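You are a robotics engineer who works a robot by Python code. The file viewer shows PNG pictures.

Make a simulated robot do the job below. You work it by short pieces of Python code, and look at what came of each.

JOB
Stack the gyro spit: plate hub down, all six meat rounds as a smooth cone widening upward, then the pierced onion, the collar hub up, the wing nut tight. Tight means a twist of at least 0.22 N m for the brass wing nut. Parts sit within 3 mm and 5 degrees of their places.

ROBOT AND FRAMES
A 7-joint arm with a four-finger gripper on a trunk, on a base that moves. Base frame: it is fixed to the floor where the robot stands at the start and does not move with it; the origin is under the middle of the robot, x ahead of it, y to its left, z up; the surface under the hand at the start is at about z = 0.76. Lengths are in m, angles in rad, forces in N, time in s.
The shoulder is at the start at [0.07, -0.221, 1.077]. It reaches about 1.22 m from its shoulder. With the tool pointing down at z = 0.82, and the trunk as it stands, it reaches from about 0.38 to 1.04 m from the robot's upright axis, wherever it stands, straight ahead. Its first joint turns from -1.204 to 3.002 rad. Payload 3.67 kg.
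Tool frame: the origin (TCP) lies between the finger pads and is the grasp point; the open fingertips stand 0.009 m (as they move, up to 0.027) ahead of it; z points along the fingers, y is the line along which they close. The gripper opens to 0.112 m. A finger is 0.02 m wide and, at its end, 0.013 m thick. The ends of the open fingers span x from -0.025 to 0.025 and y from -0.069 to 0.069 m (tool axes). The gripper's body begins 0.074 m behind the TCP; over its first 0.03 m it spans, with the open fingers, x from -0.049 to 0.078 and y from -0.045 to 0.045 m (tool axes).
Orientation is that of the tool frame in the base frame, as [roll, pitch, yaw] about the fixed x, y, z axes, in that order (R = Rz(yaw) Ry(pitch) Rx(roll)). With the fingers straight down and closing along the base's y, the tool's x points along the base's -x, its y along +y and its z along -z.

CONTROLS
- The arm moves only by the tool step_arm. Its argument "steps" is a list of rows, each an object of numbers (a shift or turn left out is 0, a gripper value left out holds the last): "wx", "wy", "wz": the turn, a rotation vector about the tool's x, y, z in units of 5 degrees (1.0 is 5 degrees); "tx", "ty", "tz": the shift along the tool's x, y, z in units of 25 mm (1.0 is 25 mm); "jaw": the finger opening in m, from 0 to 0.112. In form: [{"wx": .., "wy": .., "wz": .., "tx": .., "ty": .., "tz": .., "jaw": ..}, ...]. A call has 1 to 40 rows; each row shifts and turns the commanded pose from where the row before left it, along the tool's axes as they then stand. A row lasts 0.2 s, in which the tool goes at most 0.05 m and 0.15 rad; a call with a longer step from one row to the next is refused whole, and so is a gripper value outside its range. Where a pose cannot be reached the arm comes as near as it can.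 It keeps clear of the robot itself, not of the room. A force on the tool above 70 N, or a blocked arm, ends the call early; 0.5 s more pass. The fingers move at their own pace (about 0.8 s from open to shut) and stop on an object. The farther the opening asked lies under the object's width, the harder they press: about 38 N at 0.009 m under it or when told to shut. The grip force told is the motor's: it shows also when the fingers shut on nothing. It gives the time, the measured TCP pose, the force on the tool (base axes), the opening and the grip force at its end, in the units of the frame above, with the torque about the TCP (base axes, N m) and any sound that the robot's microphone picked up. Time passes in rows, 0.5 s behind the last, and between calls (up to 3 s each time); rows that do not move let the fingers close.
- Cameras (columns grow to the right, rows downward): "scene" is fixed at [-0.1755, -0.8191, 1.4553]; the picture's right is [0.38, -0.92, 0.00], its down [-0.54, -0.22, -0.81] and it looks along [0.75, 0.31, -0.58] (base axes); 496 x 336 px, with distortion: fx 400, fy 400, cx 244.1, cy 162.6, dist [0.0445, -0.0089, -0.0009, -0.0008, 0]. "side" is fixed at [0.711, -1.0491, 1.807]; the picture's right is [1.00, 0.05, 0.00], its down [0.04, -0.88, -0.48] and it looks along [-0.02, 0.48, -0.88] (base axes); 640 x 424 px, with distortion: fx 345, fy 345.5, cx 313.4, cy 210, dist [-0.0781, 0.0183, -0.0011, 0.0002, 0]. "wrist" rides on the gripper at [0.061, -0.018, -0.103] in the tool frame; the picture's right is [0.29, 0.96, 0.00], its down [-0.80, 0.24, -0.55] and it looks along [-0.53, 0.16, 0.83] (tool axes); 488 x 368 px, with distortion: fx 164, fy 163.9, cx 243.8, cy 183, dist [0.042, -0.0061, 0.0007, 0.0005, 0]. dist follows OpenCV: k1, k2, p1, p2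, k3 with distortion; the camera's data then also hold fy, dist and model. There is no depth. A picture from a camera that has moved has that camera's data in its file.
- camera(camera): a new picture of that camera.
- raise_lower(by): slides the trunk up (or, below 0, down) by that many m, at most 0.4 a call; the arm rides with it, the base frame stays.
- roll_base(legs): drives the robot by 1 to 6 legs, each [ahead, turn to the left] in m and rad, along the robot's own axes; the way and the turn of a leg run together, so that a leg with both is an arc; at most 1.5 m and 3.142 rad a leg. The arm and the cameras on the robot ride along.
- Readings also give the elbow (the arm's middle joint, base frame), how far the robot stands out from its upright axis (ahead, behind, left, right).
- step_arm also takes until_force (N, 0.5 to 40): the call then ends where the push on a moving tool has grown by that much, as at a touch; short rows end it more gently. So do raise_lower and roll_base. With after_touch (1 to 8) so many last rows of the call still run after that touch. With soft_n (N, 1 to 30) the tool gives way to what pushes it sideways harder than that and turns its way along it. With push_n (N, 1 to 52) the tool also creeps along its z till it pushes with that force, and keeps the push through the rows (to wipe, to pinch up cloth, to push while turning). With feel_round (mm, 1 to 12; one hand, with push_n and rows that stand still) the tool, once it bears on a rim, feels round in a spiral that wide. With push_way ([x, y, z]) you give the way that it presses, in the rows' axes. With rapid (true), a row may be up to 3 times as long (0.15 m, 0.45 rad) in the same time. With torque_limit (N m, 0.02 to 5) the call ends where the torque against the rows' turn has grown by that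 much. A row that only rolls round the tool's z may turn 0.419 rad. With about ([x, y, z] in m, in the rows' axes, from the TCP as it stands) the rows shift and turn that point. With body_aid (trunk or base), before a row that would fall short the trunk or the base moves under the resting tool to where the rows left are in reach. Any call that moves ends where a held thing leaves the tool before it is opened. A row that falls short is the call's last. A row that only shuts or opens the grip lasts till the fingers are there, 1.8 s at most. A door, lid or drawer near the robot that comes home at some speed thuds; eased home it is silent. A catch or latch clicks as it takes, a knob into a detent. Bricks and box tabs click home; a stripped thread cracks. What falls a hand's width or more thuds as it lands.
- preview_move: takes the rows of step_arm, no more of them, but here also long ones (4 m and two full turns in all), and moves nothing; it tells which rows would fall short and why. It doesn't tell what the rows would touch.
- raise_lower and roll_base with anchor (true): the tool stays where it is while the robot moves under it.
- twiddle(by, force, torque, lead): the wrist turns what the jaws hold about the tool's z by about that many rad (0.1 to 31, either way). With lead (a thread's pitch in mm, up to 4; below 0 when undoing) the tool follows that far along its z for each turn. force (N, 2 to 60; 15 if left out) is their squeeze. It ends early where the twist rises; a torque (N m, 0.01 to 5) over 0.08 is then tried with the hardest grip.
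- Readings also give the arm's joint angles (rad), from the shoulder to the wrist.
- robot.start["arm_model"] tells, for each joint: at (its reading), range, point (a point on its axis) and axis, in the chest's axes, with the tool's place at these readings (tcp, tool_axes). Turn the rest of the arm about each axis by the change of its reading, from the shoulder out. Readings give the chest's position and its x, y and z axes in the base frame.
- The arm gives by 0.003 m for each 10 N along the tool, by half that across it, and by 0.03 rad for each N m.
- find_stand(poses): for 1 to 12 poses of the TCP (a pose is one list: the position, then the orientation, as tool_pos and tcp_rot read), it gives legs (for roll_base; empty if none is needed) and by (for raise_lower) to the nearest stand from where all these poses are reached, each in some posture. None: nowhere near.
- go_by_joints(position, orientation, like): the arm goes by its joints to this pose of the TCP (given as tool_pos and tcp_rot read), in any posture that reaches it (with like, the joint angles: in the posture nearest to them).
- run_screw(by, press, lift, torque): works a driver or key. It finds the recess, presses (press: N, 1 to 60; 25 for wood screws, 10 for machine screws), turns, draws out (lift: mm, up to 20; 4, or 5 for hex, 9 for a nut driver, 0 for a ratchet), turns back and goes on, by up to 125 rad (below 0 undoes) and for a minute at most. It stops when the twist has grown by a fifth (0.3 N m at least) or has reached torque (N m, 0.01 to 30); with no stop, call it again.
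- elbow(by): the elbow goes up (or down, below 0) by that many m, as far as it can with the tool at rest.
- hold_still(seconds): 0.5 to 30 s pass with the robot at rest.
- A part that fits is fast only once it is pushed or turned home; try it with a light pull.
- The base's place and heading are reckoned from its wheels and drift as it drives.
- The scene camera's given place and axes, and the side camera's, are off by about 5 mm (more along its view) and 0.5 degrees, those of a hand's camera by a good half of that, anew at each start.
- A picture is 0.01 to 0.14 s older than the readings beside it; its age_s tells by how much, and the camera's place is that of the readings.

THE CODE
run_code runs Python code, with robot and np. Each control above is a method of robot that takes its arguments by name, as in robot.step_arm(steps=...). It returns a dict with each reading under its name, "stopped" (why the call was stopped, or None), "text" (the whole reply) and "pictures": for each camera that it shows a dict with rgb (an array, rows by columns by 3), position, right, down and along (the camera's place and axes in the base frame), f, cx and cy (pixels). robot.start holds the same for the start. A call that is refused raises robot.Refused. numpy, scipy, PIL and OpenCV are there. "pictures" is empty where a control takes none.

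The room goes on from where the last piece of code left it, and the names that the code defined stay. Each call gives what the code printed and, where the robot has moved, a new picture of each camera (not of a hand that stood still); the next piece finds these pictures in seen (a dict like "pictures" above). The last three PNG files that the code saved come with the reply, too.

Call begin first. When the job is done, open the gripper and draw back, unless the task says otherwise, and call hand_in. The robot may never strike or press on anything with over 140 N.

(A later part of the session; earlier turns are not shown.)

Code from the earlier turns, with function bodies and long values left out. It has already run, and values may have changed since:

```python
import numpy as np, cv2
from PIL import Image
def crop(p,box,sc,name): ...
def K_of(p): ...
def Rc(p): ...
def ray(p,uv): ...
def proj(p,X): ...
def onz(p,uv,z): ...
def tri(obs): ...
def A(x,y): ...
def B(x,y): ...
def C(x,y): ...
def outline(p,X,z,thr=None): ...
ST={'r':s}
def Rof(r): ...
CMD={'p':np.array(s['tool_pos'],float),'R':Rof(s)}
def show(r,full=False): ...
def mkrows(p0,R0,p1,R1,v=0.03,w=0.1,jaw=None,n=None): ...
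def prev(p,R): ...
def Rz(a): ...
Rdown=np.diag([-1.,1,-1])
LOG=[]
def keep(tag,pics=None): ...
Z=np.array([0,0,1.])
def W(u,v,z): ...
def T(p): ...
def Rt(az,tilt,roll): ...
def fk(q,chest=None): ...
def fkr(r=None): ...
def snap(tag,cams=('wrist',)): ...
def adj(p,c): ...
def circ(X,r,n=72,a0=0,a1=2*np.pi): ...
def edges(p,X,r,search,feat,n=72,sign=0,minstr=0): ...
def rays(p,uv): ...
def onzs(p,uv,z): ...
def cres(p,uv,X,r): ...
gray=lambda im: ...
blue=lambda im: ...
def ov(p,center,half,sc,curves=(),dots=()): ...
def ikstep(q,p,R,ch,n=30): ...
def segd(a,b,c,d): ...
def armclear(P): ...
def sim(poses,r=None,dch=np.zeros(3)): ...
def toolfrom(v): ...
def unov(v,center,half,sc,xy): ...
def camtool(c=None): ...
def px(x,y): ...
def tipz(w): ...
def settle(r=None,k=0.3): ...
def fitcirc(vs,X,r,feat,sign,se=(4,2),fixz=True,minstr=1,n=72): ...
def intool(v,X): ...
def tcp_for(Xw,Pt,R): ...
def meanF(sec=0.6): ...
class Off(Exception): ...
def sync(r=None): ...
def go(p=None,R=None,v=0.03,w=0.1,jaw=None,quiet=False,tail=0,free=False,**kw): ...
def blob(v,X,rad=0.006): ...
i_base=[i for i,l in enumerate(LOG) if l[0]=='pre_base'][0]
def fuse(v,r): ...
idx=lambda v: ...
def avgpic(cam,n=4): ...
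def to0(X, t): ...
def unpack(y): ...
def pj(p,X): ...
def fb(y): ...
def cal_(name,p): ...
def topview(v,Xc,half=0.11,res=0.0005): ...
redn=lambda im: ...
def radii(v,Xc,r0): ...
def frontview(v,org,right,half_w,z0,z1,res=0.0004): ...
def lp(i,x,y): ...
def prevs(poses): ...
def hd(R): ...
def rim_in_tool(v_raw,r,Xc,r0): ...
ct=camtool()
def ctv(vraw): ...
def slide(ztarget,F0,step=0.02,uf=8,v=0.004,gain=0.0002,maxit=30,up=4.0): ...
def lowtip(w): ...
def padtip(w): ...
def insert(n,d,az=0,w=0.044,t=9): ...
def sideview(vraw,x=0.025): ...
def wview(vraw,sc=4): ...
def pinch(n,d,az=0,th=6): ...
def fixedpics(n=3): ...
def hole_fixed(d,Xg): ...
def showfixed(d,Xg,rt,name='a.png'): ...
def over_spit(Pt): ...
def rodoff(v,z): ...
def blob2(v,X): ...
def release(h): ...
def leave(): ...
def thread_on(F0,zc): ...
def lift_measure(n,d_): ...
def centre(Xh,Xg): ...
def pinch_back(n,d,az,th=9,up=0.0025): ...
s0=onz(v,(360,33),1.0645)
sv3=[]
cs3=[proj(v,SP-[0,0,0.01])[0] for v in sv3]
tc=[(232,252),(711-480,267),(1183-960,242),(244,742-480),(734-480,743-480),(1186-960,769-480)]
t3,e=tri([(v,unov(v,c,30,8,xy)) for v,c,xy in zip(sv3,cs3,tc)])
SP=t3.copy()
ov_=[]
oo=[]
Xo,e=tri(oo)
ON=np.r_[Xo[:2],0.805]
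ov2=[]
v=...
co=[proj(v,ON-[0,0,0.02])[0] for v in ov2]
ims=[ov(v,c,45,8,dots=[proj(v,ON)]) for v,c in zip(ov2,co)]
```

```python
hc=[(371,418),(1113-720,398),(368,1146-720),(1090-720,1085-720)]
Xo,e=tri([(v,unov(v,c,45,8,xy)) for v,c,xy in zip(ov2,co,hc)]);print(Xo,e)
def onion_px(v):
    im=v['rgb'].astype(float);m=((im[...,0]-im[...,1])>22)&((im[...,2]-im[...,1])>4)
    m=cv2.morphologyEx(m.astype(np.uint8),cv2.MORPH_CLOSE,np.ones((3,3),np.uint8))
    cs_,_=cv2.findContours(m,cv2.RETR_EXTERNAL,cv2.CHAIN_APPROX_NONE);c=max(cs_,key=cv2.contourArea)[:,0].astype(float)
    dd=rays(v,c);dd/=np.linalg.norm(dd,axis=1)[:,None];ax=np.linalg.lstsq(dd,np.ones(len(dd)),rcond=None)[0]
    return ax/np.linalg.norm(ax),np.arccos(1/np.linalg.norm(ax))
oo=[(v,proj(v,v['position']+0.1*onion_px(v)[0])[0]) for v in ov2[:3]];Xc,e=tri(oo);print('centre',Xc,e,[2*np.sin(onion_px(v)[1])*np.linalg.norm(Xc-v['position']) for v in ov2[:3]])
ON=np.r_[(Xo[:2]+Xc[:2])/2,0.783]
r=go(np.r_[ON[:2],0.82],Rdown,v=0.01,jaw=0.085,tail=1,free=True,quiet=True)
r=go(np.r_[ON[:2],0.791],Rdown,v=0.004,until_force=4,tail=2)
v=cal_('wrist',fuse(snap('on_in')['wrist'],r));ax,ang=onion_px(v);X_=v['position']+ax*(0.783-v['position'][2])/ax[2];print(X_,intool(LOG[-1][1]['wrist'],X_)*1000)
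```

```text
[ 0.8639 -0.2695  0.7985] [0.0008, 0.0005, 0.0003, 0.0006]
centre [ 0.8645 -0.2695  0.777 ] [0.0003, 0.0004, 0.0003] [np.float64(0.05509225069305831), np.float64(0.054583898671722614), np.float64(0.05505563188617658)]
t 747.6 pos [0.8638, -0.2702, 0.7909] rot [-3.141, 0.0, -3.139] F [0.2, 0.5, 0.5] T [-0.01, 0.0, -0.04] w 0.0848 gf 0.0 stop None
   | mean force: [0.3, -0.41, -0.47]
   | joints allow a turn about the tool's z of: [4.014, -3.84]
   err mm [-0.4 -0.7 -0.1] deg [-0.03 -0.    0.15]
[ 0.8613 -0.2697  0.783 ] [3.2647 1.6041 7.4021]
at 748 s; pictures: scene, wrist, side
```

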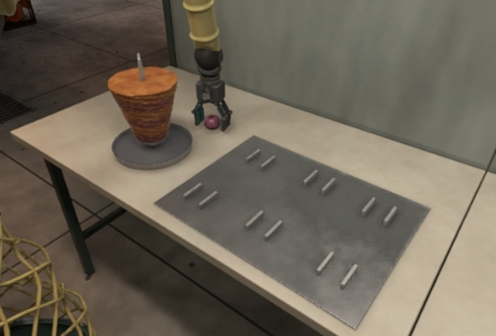

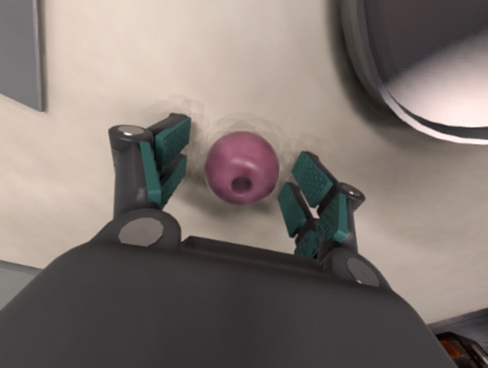

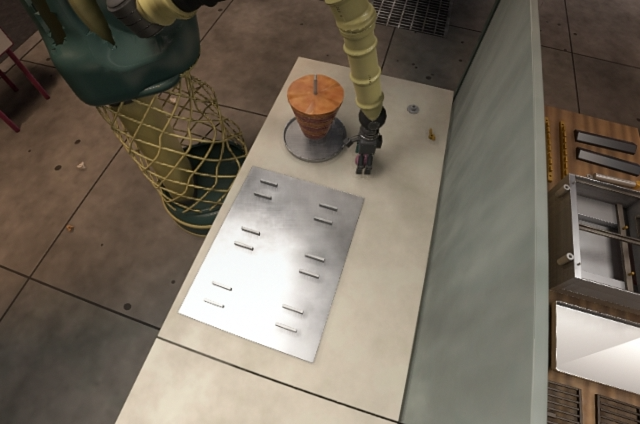

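```python
go(CMD['p']+[0,0.0008,-0.001],jaw=0.064,tail=2,quiet=True)
r=go(jaw=0.049,tail=4)
a=snap('on_grip')['wrist'];va=cal_('wrist',fuse(a,r));pa,Ra=toolfrom(fuse(a,r))
r=go(CMD['p']+Z*0.04,v=0.008,tail=3)
b=snap('on_up')['wrist']
Xg=np.r_[Xo[:2],0.7985]
Image.fromarray(np.hstack([ov(va,(240,170),45,8,dots=[proj(va,Xg)]),ov(b,(240,170),45,8)])).save('a.png');print(Ra.T@(Xg-pa)*1000)
```

```text
t 749.7 pos [0.8642, -0.2688, 0.7893] rot [-3.141, 0.0, -3.139] F [-0.5, 1.3, 0.7] T [-0.03, -0.01, -0.02] w 0.0541 gf 16.3 stop None
   | mean force: [-0.19, 0.24, 0.97]
   | joints allow a turn about the tool's z of: [4.014, -3.84]
   err mm [-0.  -0.1 -0.7] deg [-0.03 -0.    0.15]
t 751.4 pos [0.8658, -0.2706, 0.8305] rot [-3.141, 0.0, -3.138] F [0.6, -0.1, -0.8] T [0.03, 0.03, 0.04] w 0.0541 gf 16.1 stop None
   | mean force: [0.02, -0.21, -0.73]
   | joints allow a turn about the tool's z of: [4.014, -3.84]
   err mm [ 1.6 -1.9  0.5] deg [-0.03 -0.    0.21]
[ 0.3454 -1.2083 -9.217 ]
at 751 s; pictures: scene, wrist, side, a.png
```

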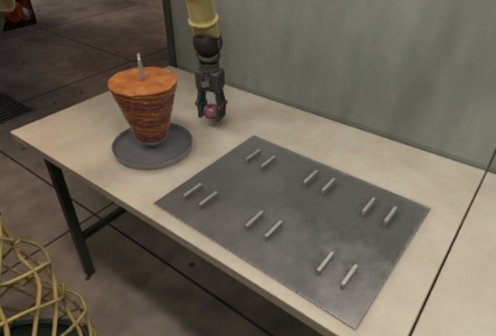

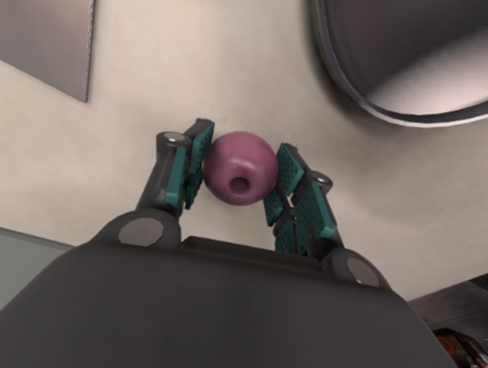

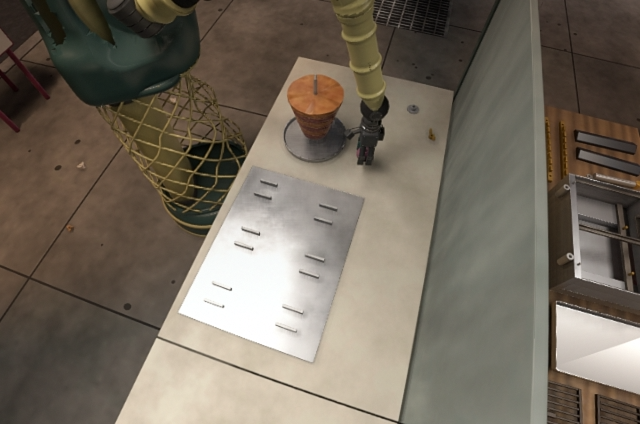

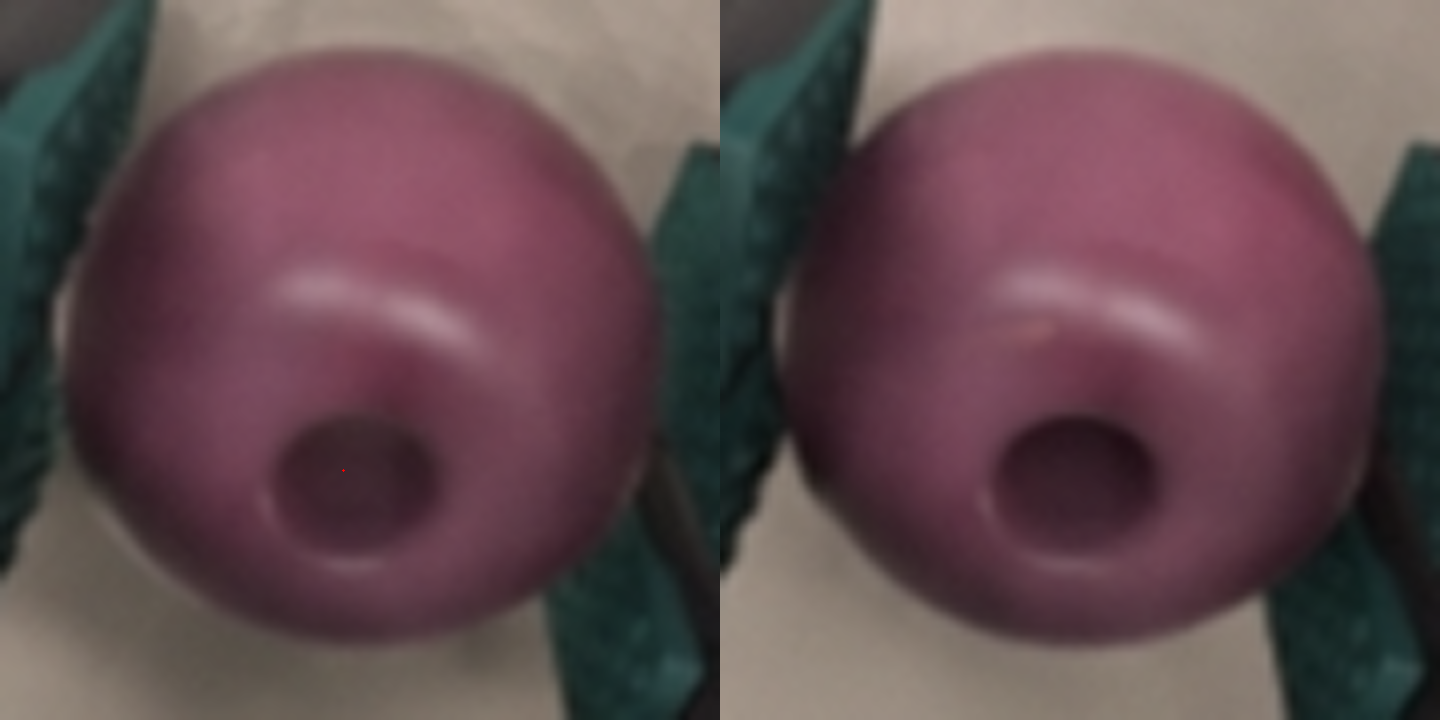

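```python
go([0.88,-0.28,1.14],Rdown,v=0.025,quiet=True,free=True)
Pt=np.array([-0.0003,-0.0002,0.030])
go(tcp_for(SP+Z*0.045,Pt,Rdown),Rdown,v=0.02,quiet=True,free=True,tail=1)
go(tcp_for(SP+Z*0.02,Pt,Rdown),Rdown,v=0.01,quiet=True,free=True,tail=1)
r=go(tcp_for(SP+Z*0.012,Pt,Rdown),Rdown,v=0.005,tail=3,free=True);F0=np.array(r['mean force'])
r=go(CMD['p']-Z*0.022,v=0.002,until_force=3,tail=2)
if not r['stopped']:
    print(slide(1.032,F0,step=0.018,v=0.002,uf=5,up=3))
d=snap('on_down',('wrist','scene','side'))
Image.fromarray(np.hstack([ov(d['wrist'],(240,170),45,8),ov(d['scene'],(140,62),36,10)])).save('a.png')
```

```text
t 761.1 pos [0.6803, -0.1546, 1.1047] rot [-3.139, 0.0, 3.134] F [0.1, -0.7, -1.4] T [-0.01, -0.02, 0.01] w 0.0541 gf 16.0 stop None
   | mean force: [-0.09, -0.35, -1.33]
   | joints allow a turn about the tool's z of: [2.443, -4.189]
   err mm [-0.2  1.4 -0.3] deg [-0.15  0.   -0.44]
t 763.9 pos [0.6792, -0.1556, 1.084] rot [3.14, 0.001, 3.135] F [0.6, -0.5, -0.6] T [-0.03, 0.0, 0.02] w 0.0541 gf 16.3 stop None
   | mean force: [-0.09, 0.58, -1.2]
   | joints allow a turn about the tool's z of: [2.618, -4.189]
   err mm [-1.2 -0.   1.1] deg [ 0.14 -0.06 -0.25]
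z 1.0650 xy [0.6811, -0.1551] cmd [ 0.6804 -0.1556  1.0649] dF [ 0.8 -0.8  0.4] T [-0.04, -0.02, -0.01] w 0.0541 
z 1.0472 xy [0.6798, -0.1569] cmd [ 0.6804 -0.1556  1.0469] dF [2.8 0.6 0.8] T [0.03, -0.05, -0.01] w 0.0541 
z 1.0330 xy [0.6788, -0.1558] cmd [ 0.681  -0.1555  1.032 ] dF [ 1.  -0.3  0.8] T [0.0, -0.03, 0.02] w 0.0541 
there
at 772 s; pictures: scene, wrist, side, a.png
```

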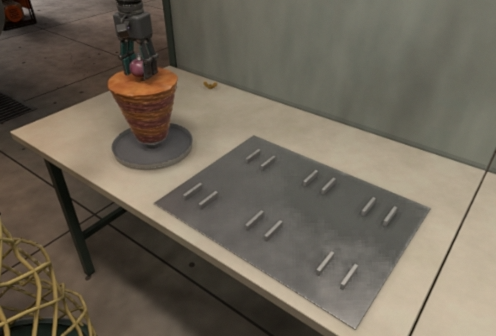

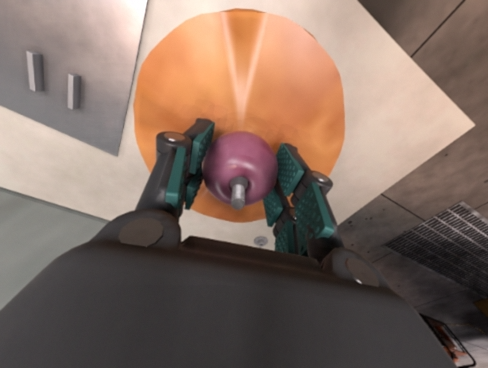

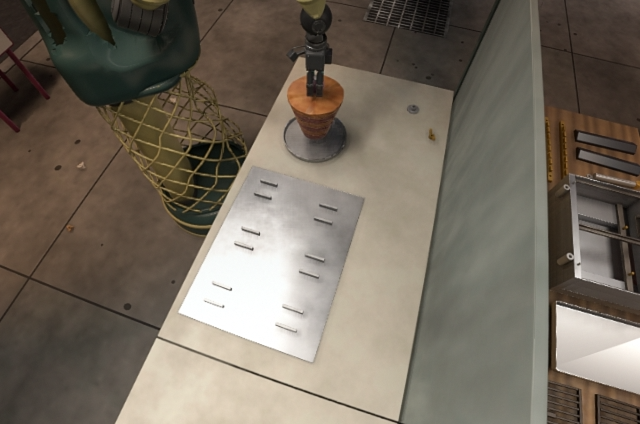

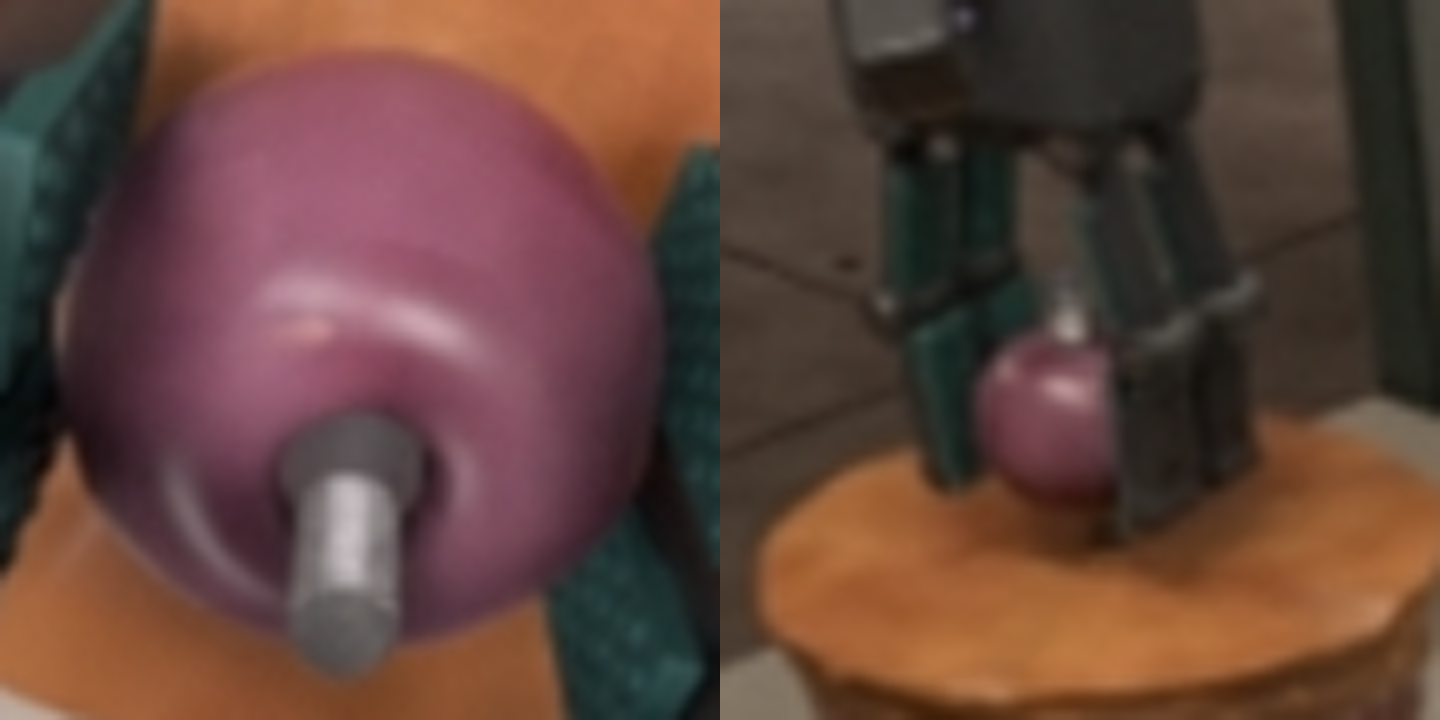

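```python
print(slide(1.014,F0,step=0.03,v=0.0012,uf=4,up=2))
zc=CMD['p'][2]
r=go(CMD['p']-Z*0.0006,tail=3)
if abs(zc-1.021)<0.004:
    go(jaw=0.075,tail=3)
    go(CMD['p']+Z*0.10,v=0.012,quiet=True,tail=1)
    d=snap('on_done',('wrist','scene'))
    CO=np.array([1.082,0.021,0.773])
    go([0.92,-0.05,1.13],Rdown,quiet=True,free=True)
    cv_=[]
    for yaw,dx,dy,z in [(0,0.0,0,0.88),(0,0.01,0.0,0.83),(80,0.0,0.0,0.83),(-70,0.0,0.0,0.83)]:
        R=Rz(yaw)@Rdown;p=np.r_[CO[:2]+[dx,dy],z]
        r=go(p,R,tail=2,quiet=True,v=0.02,w=0.14,free=True);v=snap('collar')['wrist'];cv_.append(cal_('wrist',fuse(v,r)))
        print(((r['tool_pos']-p)*1000).round(1),r['joint angles'],round(armclear(fkr()[0]),3),r['chest position'])
    cc=[proj(v,CO)[0] for v in cv_]
    ims=[ov(v,c,40,9,dots=[proj(v,CO)]) for v,c in zip(cv_,cc)]
    Image.fromarray(np.vstack([np.hstack(ims[:2]),np.hstack(ims[2:])])).save('a.png')
```

```text
t 775.7 pos [0.6809, -0.1559, 1.0178] rot [-3.141, 0.002, 3.138] F [-1.4, -1.4, -0.1] T [-0.02, -0.03, 0.0] w 0.0541 gf 16.1 stop stopped in row 14: the force on the tool changed by as much as was asked; the commanded pose now lies on the row's line, as far along as the tool got
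   | joints allow a turn about the tool's z of: [3.491, -4.189]
   | stopped in row 14: the force on the tool changed by as much as was asked; the commanded pose now lies on the row's line, as far along as the tool got
   err mm [-0.1 -0.4  3.8] deg [ 0.01 -0.11 -0.08]
z 1.0178 xy [0.6809, -0.1559] cmd [ 0.681  -0.1555  1.0178] dF [ 0.3 -0.4  1.1] T [-0.06, 0.02, -0.02] w 0.0541 STOP
force
t 777.1 pos [0.6809, -0.1559, 1.0178] rot [-3.141, 0.002, 3.138] F [-0.2, -1.9, 0.1] T [-0.01, 0.0, -0.02] w 0.0541 gf 16.4 stop None
   | mean force: [0.06, -1.38, -0.55]
   | joints allow a turn about the tool's z of: [3.491, -4.189]
   err mm [-0.1 -0.4  0.6] deg [ 0.01 -0.11 -0.08]
t 778.3 pos [0.6796, -0.1553, 1.0174] rot [-3.141, 0.002, 3.138] F [0.7, -0.1, -0.4] T [0.02, 0.0, -0.01] w 0.075 gf 0.2 stop None
   | mean force: [-0.05, -0.06, -0.23]
   | joints allow a turn about the tool's z of: [3.491, -4.189]
   err mm [-1.4  0.2  0.2] deg [ 0.01 -0.11 -0.08]
[-0.6 -0.1  2.4] [1.847, 0.134, -0.003, 1.025, -0.045, -0.819, 0.255] 0.33 [0.0742, -0.0001, 1.2976]
[-0.1  1.3  1.2] [1.742, 0.136, 0.005, 0.909, -0.04, -0.829, 0.248] 0.289 [0.0737, -0.0002, 1.2976]
[-0.5  0.1  1.4] [1.745, 0.251, 0.244, 0.956, -0.393, -0.831, -0.97] 0.279 [0.074, -0.0001, 1.2976]
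[-0.3 -0.4  1.8] [1.751, 0.021, -0.229, 0.962, 0.305, -0.812, 1.307] 0.307 [0.074, -0.0, 1.2979]
at 795 s; pictures: scene, wrist, side, a.png
```

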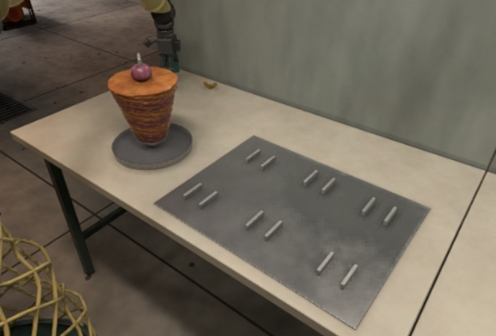

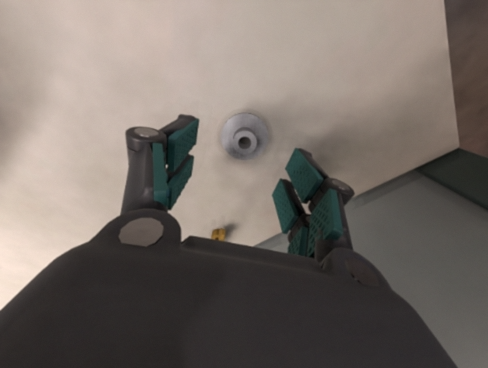

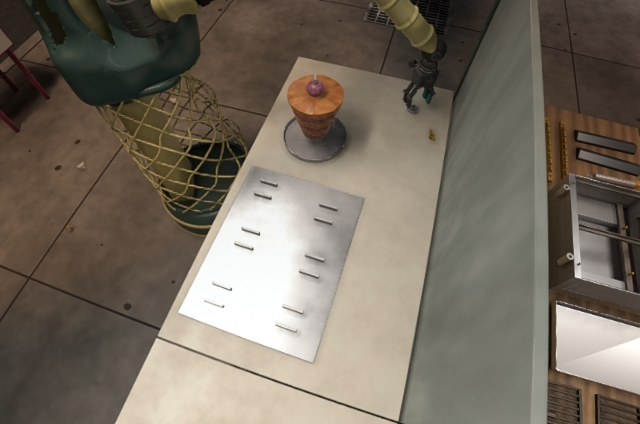

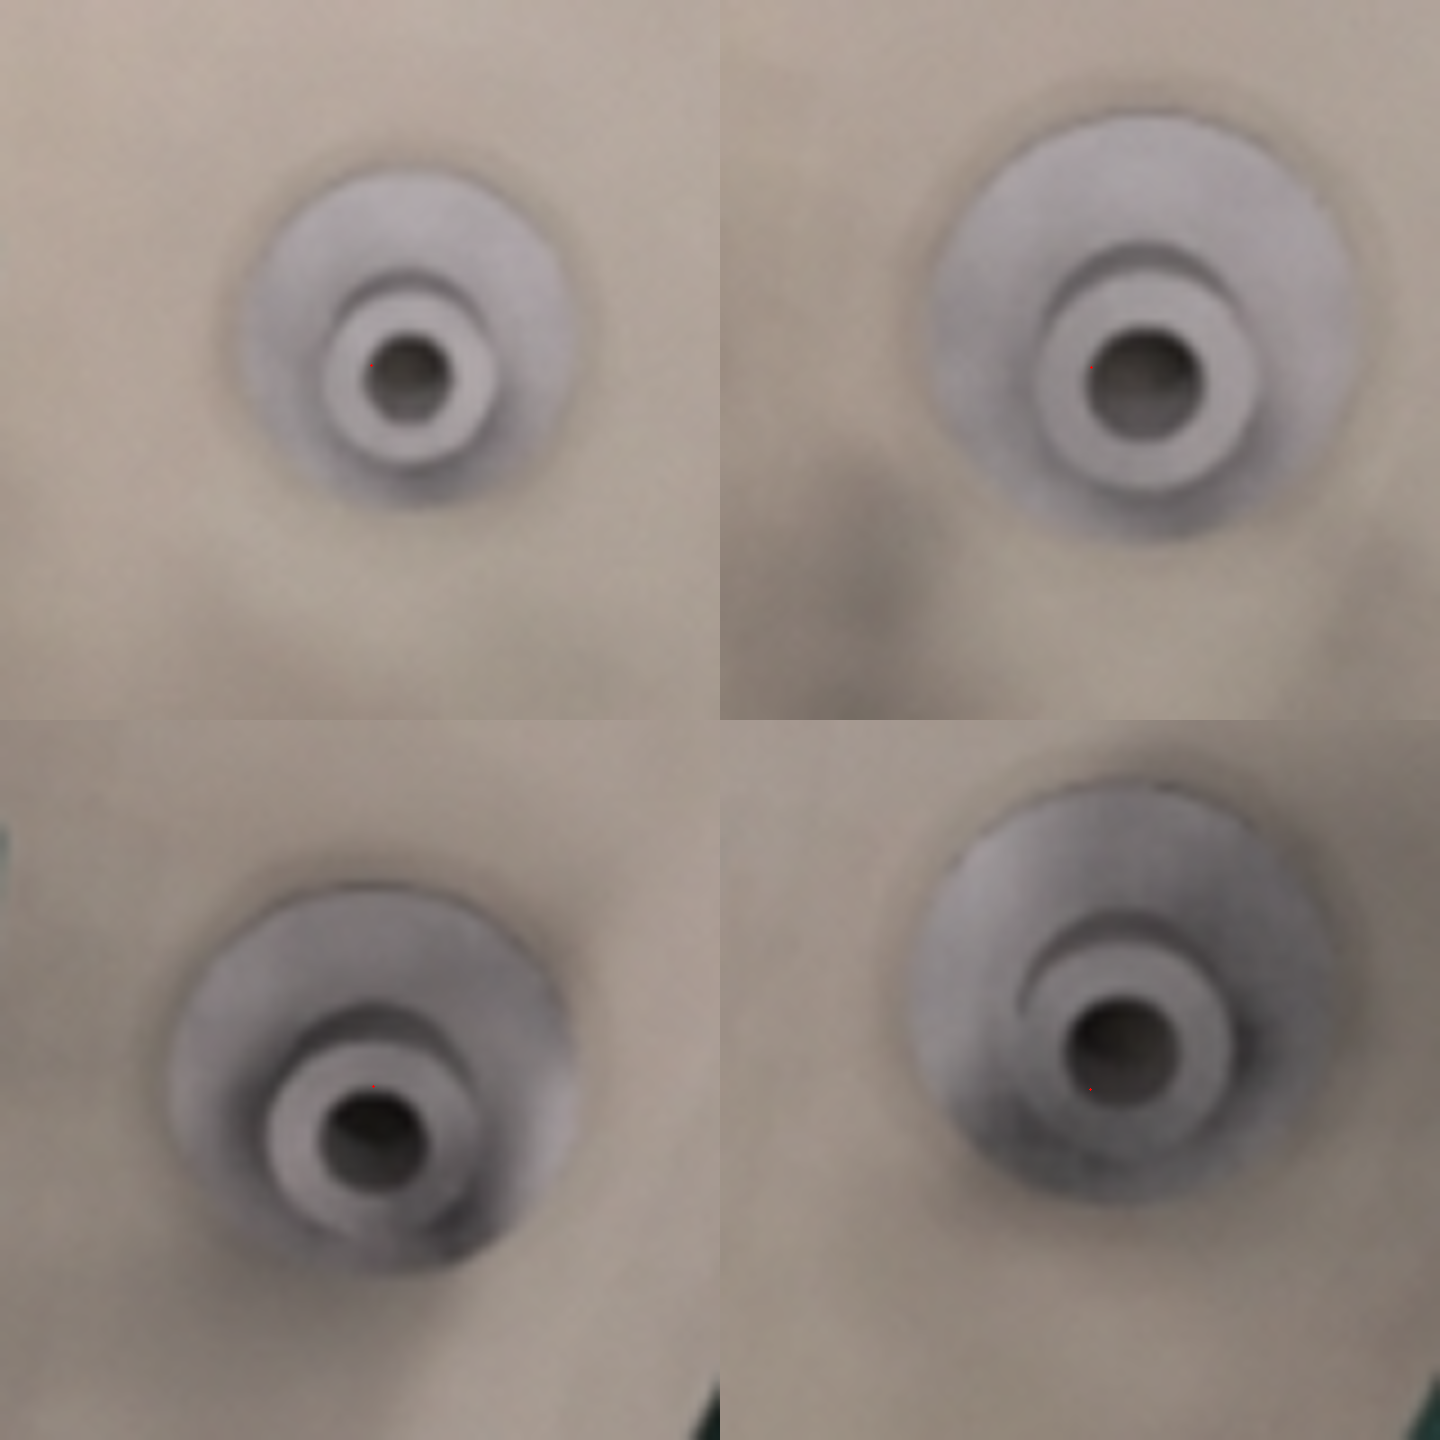

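```python
hc=[(408,379),(1145-720,383),(374,1142-720),(1122-720,1052-720)]
Xc,e=tri([(v,unov(v,c,40,9,xy)) for v,c,xy in zip(cv_,cc,hc)]);print(Xc,e)
print(fitcirc(cv_,Xc,0.0062,gray,1,se=(2,1.5),fixz=False,minstr=4,n=24)[0])
print('hub',fitcirc(cv_[:2],Xc,0.012,gray,-1,se=(2,1.5),minstr=2,n=36)[0])
print('flange',fitcirc(cv_,np.r_[Xc[:2],0.763],0.025,blue,-1,se=(3,2),fixz=False,minstr=1,n=36)[0])
CO=Xc.copy()
NU=np.array([1.139,-0.121,0.772]);nv_=[]
for yaw,dx,dy,z in [(-70,-0.01,0,0.85),(0,0.0,0.0,0.82),(80,0.0,0.0,0.82),(0,-0.03,0.0,0.81)]:
    R=Rz(yaw)@Rdown;p=np.r_[NU[:2]+[dx,dy],z]
    r=go(p,R,tail=2,quiet=True,v=0.015,w=0.14,free=True,jaw=0.06);v=snap('nut')['wrist'];nv_.append(cal_('wrist',fuse(v,r)))
    print(((r['tool_pos']-p)*1000).round(1),r['joint angles'],round(armclear(fkr()[0]),3),r['chest position'])
    if yaw==0 and dx==0: print('wall gap of wrist',1.188-T(fkr()[0][5])[0]);break
cn_=[proj(v,NU)[0] for v in nv_]
Image.fromarray(np.hstack([ov(v,c,40,9,dots=[proj(v,NU)]) for v,c in zip(nv_,cn_)])).save('a.png')
```

```text
[1.0816 0.0268 0.7749] [0.0005, 0.0002, 0.0004, 0.0004]
[1.0817 0.0269 0.7752 0.0063]
hub [1.0817 0.0268 0.7749 0.0118]
flange [1.0817 0.0268 0.7615 0.0248]
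[-0.7 -0.8  1. ] [1.737, 0.199, -0.248, 0.864, 0.274, -0.888, 1.169] 0.28 [0.0741, -0.0001, 1.2979]
[-0.5 -1.1 -0.8] [1.656, 0.288, -0.024, 0.737, 0.002, -0.92, 0.065] 0.24 [0.0742, -0.0004, 1.298]
wall gap of wrist 0.05698590519860702
at 800 s; pictures: scene, wrist, side, a.png
```

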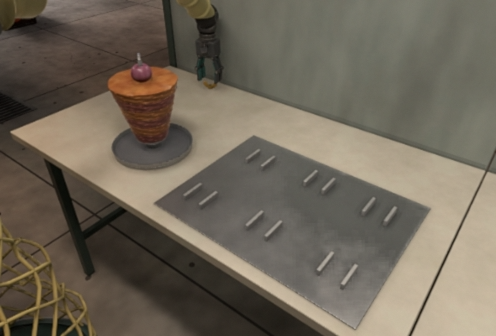

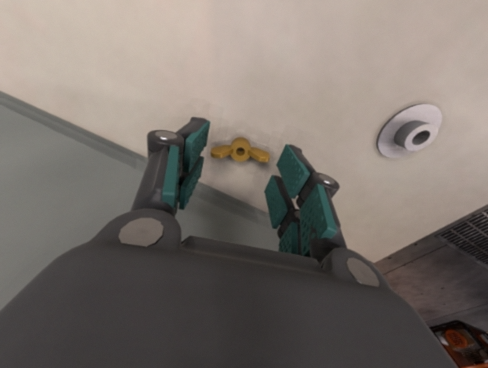

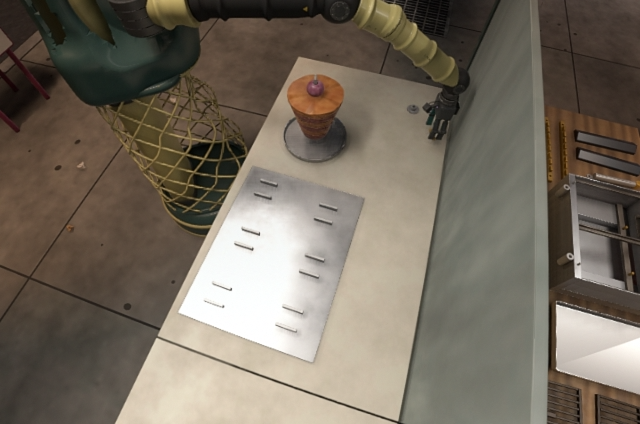

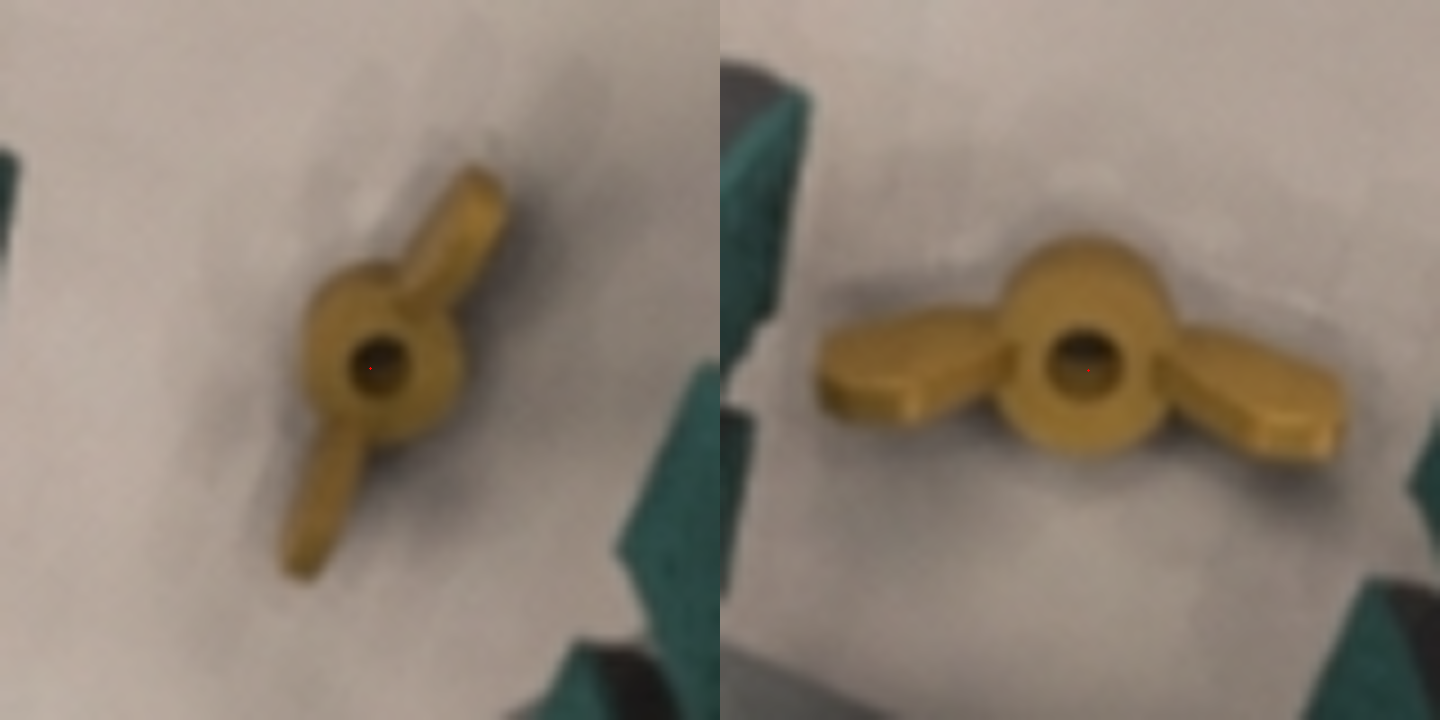

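```python
print(ST['r']['force'])
go([1.09,-0.06,0.86],Rdown,v=0.015,quiet=True,free=True)
v=nv_[1]
for uv in [(2,93),(80,128),(140,157),(210,187),(265,212)]: print('wall foot',T(onz(v,uv,0.76)))
Xn,e=tri([(v,unov(v,c,40,9,xy)) for v,c,xy in zip(nv_,cn_,[(381,367),(1084-720,365)])]);print('hole',Xn,T(Xn),e)
# wing top outer corners
for nm,xy in {'near(+y)':[(485,195),(1325-720,440)],'far(-y)':[(300,565),(835-720,397)]}.items():
    X_,e=tri([(v,unov(v,c,40,9,q)) for v,c,q in zip(nv_,cn_,xy)]);print(nm,X_-Xn,e)
crop(nv_[1],(0,60,300,260),4,'a.png')
old=[l for l in LOG if l[0]=='t' and 'wrist' in l[1]]
best=[]
for l in LOG[:i_base]:
    if 'wrist' in l[1]:
        v=cal_('wrist',l[1]['wrist']);X_=np.array([1.137,-0.126,0.772]);dd=(X_-v['position'])@v['along'];uv=proj(v,X_)[0]
        if 0.05<dd<0.22 and 20<uv[0]<460 and 15<uv[1]<110:best.append((dd,l[0],v,uv))
best.sort(key=lambda t:t[0]);print([(round(b[0],3),b[1]) for b in best])
Image.fromarray(np.hstack([ov(b[2],b[3],36,7) for b in best[:3]])).save('b.png')
```

```text
[0.3, 0.2, 0.3]
wall foot [ 1.1953 -0.0108  0.76  ]
wall foot [1.1946 0.0426 0.76  ]
wall foot [1.1963 0.0951 0.76  ]
wall foot [1.1934 0.1736 0.76  ]
wall foot [1.1923 0.2535 0.76  ]
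hole [ 1.1409 -0.1212  0.7672] [1.1332 0.1792 0.7672] [0.0004, 0.0004]
near(+y) [-0.0048  0.0259  0.0112] [0.0007, 0.0007]
far(-y) [ 0.0051 -0.0246  0.0123] [0.0001, 0.0001]
[(np.float64(0.19), 't'), (np.float64(0.192), 'cal60'), (np.float64(0.195), 't'), (np.float64(0.196), 't')]
at 802 s; pictures: scene, wrist, side, a.png, b.png
```

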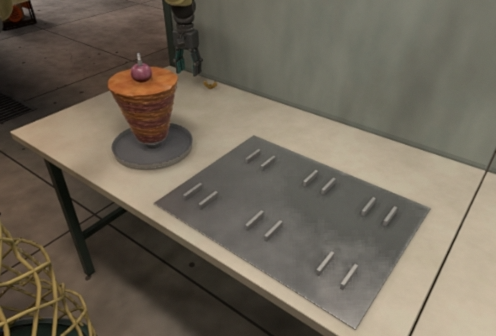

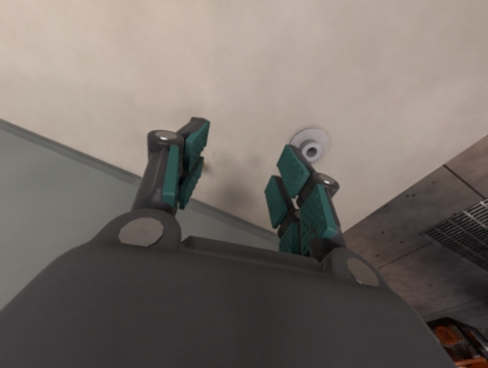

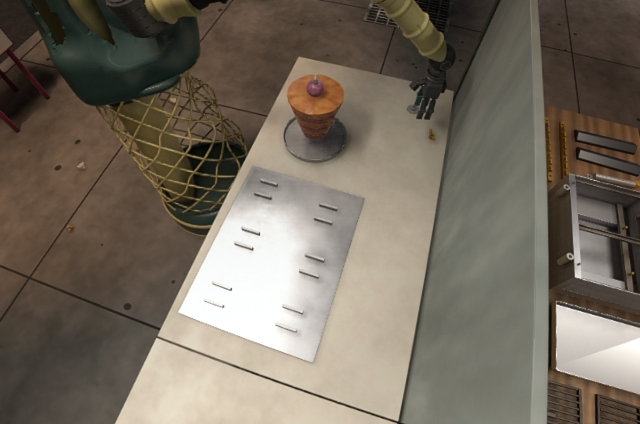

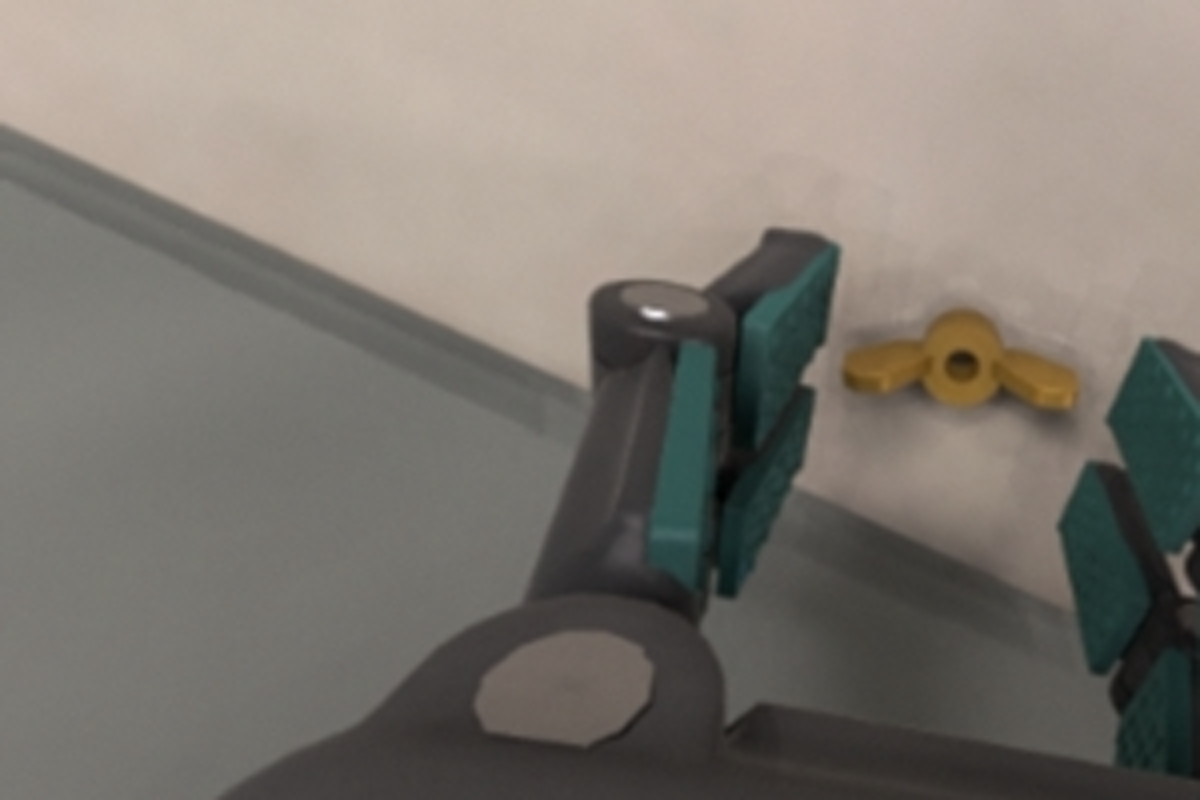

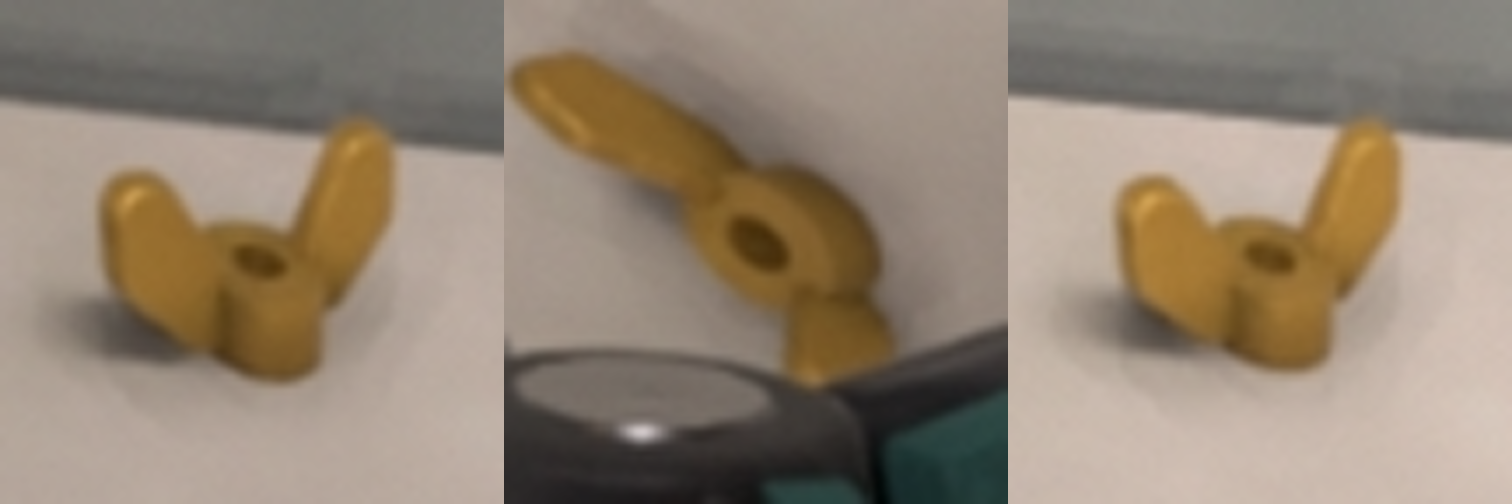

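```python
NU=Xn.copy()
go(np.r_[CO[:2],0.83],Rdown,v=0.015,quiet=True,free=True,jaw=0.045,tail=1)
r=go(np.r_[CO[:2],0.81],Rdown,v=0.01,quiet=True,free=True,tail=2)
def circ_in_tool(Xg,rad,r,sign=1,feat=gray,se=(3,1.5)):
    a=fuse(snap('c')['wrist'],r);v=cal_('wrist',a);y,E=fitcirc([v],Xg,rad,feat,sign,se=se,minstr=2,n=24);p,R=toolfrom(a)
    return y,R.T@(y[:3]-p),v,E
y,ht,v,E=circ_in_tool(CO,0.0063,r);print(y,ht*1000)
if np.linalg.norm(y[:2]-CO[:2])<0.003:
    r=go(CMD['p']+Rdown@np.r_[ht[:2]*0.7,0]+Z*(0.7922-CMD['p'][2]),v=0.003,until_force=3,tail=2)
    y,ht,v,E=circ_in_tool(CO,0.0063,r);print(y,ht*1000)
Image.fromarray(ov(v,(240,160),60,8,curves=[proj(v,circ(y[:3],y[3]))])).save('a.png')
```

```text
[1.0812 0.0268 0.7749 0.0064] [ 0.348   1.4717 34.0064]
t 806.5 pos [1.0829, 0.0271, 0.7913] rot [3.142, -0.003, -3.14] F [-0.2, -0.7, 0.2] T [0.02, 0.0, 0.01] w 0.0452 gf 0.0 stop None
   | mean force: [0.33, 0.04, 0.19]
   | joints allow a turn about the tool's z of: [3.142, -3.665]
   err mm [ 1.6 -0.2 -0.9] deg [-0.02  0.15  0.06]
[1.0812 0.027  0.7749 0.0064] [ 0.919   0.356  15.9359]
at 807 s; pictures: scene, wrist, side, a.png
```

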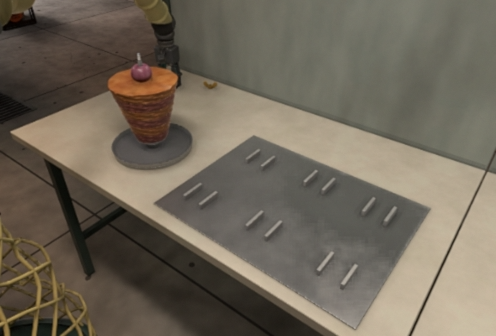

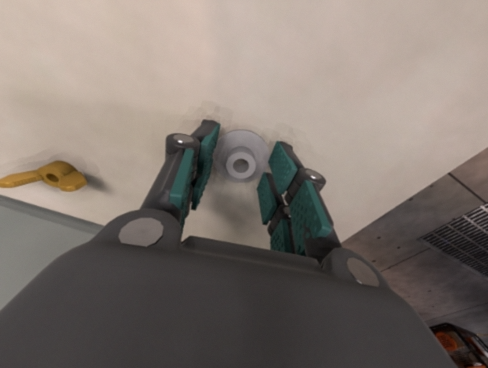

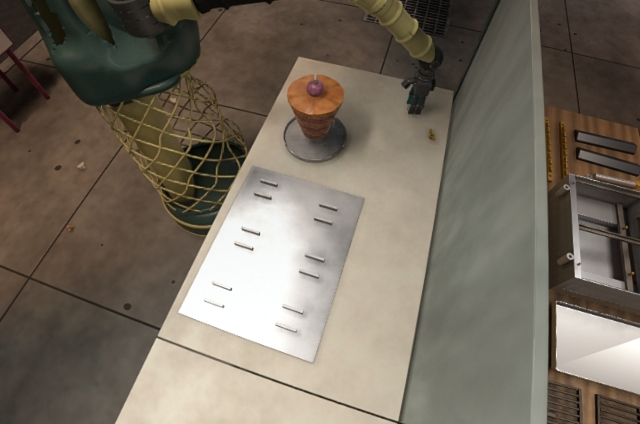

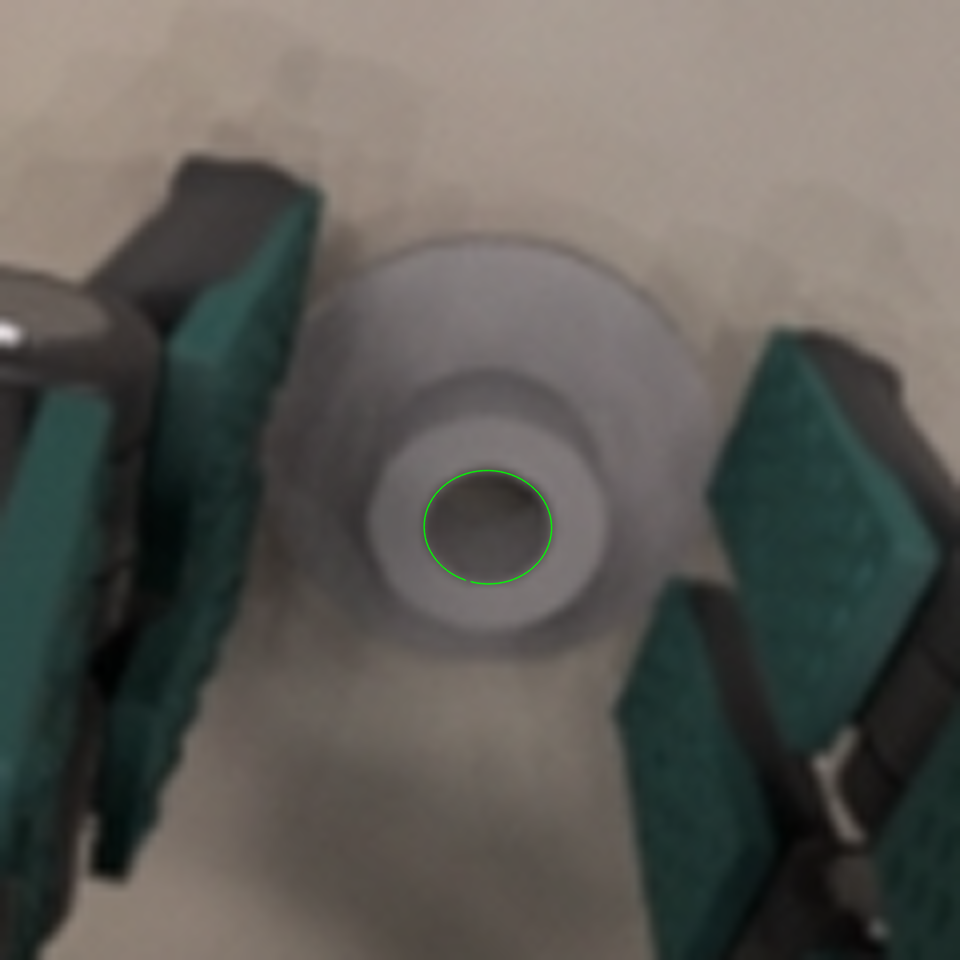

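```python
go(CMD['p']+Rdown@np.array([0.0006,0.0002,0]),jaw=0.03,tail=2,quiet=True)
r=go(jaw=0.017,tail=4)
a=snap('c_grip')['wrist']
r=go(CMD['p']+Z*0.03,v=0.006,tail=3)
b=snap('c_up')['wrist']
Image.fromarray(np.hstack([ov(ctv(x_),(240,160),40,9,dots=[proj(ct,[0,0,0.016])]) for x_ in(a,b)])).save('a.png')
if 0.019<r['width']<0.025:
    go([1.0,0.0,1.0],Rdown,v=0.02,quiet=True,free=True)
    go([0.88,-0.08,1.14],Rdown,v=0.02,quiet=True,free=True)
    Pt=np.array([0,0,0.031])
    go(tcp_for(SP+Z*0.045,Pt,Rdown),Rdown,v=0.02,quiet=True,free=True,tail=1)
    go(tcp_for(SP+Z*0.02,Pt,Rdown),Rdown,v=0.01,quiet=True,free=True,tail=1)
    r=go(tcp_for(SP+Z*0.008,Pt,Rdown),Rdown,v=0.005,tail=3,free=True);F0=np.array(r['mean force'])
    d=snap('c_above',('wrist','scene','side'))
    Image.fromarray(np.hstack([ov(d['wrist'],(240,160),40,9),ov(d['scene'],(138,52),30,12)])).save('b.png')
```

```text
t 808.9 pos [1.0823, 0.0259, 0.7918] rot [3.142, -0.003, 3.141] F [0.3, -0.9, -0.7] T [0.02, -0.01, 0.01] w 0.0208 gf 10.6 stop None
   | mean force: [0.05, 0.03, 0.17]
   | joints allow a turn about the tool's z of: [3.142, -3.665]
   err mm [ 1.6 -1.6 -0.4] deg [-0.02  0.15 -0.06]
t 810.6 pos [1.0795, 0.0274, 0.8228] rot [3.142, -0.003, -3.14] F [0.4, 0.2, -0.9] T [-0.02, 0.03, -0.02] w 0.0208 gf 10.7 stop None
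   | mean force: [0.07, -0.19, -0.97]
   | joints allow a turn about the tool's z of: [3.142, -3.665]
   err mm [-1.2 -0.1  0.6] deg [-0.02  0.15  0.06]
t 821.1 pos [0.6824, -0.1571, 1.1028] rot [3.142, -0.003, -3.14] F [0.6, 0.1, -1.4] T [-0.01, 0.01, 0.0] w 0.0208 gf 11.0 stop None
   | mean force: [0.01, -0.42, -0.36]
   | joints allow a turn about the tool's z of: [2.269, -4.189]
   err mm [ 1.6 -0.9  0.8] deg [-0.02  0.17  0.09]
at 821 s; pictures: scene, wrist, side, a.png, b.png
```

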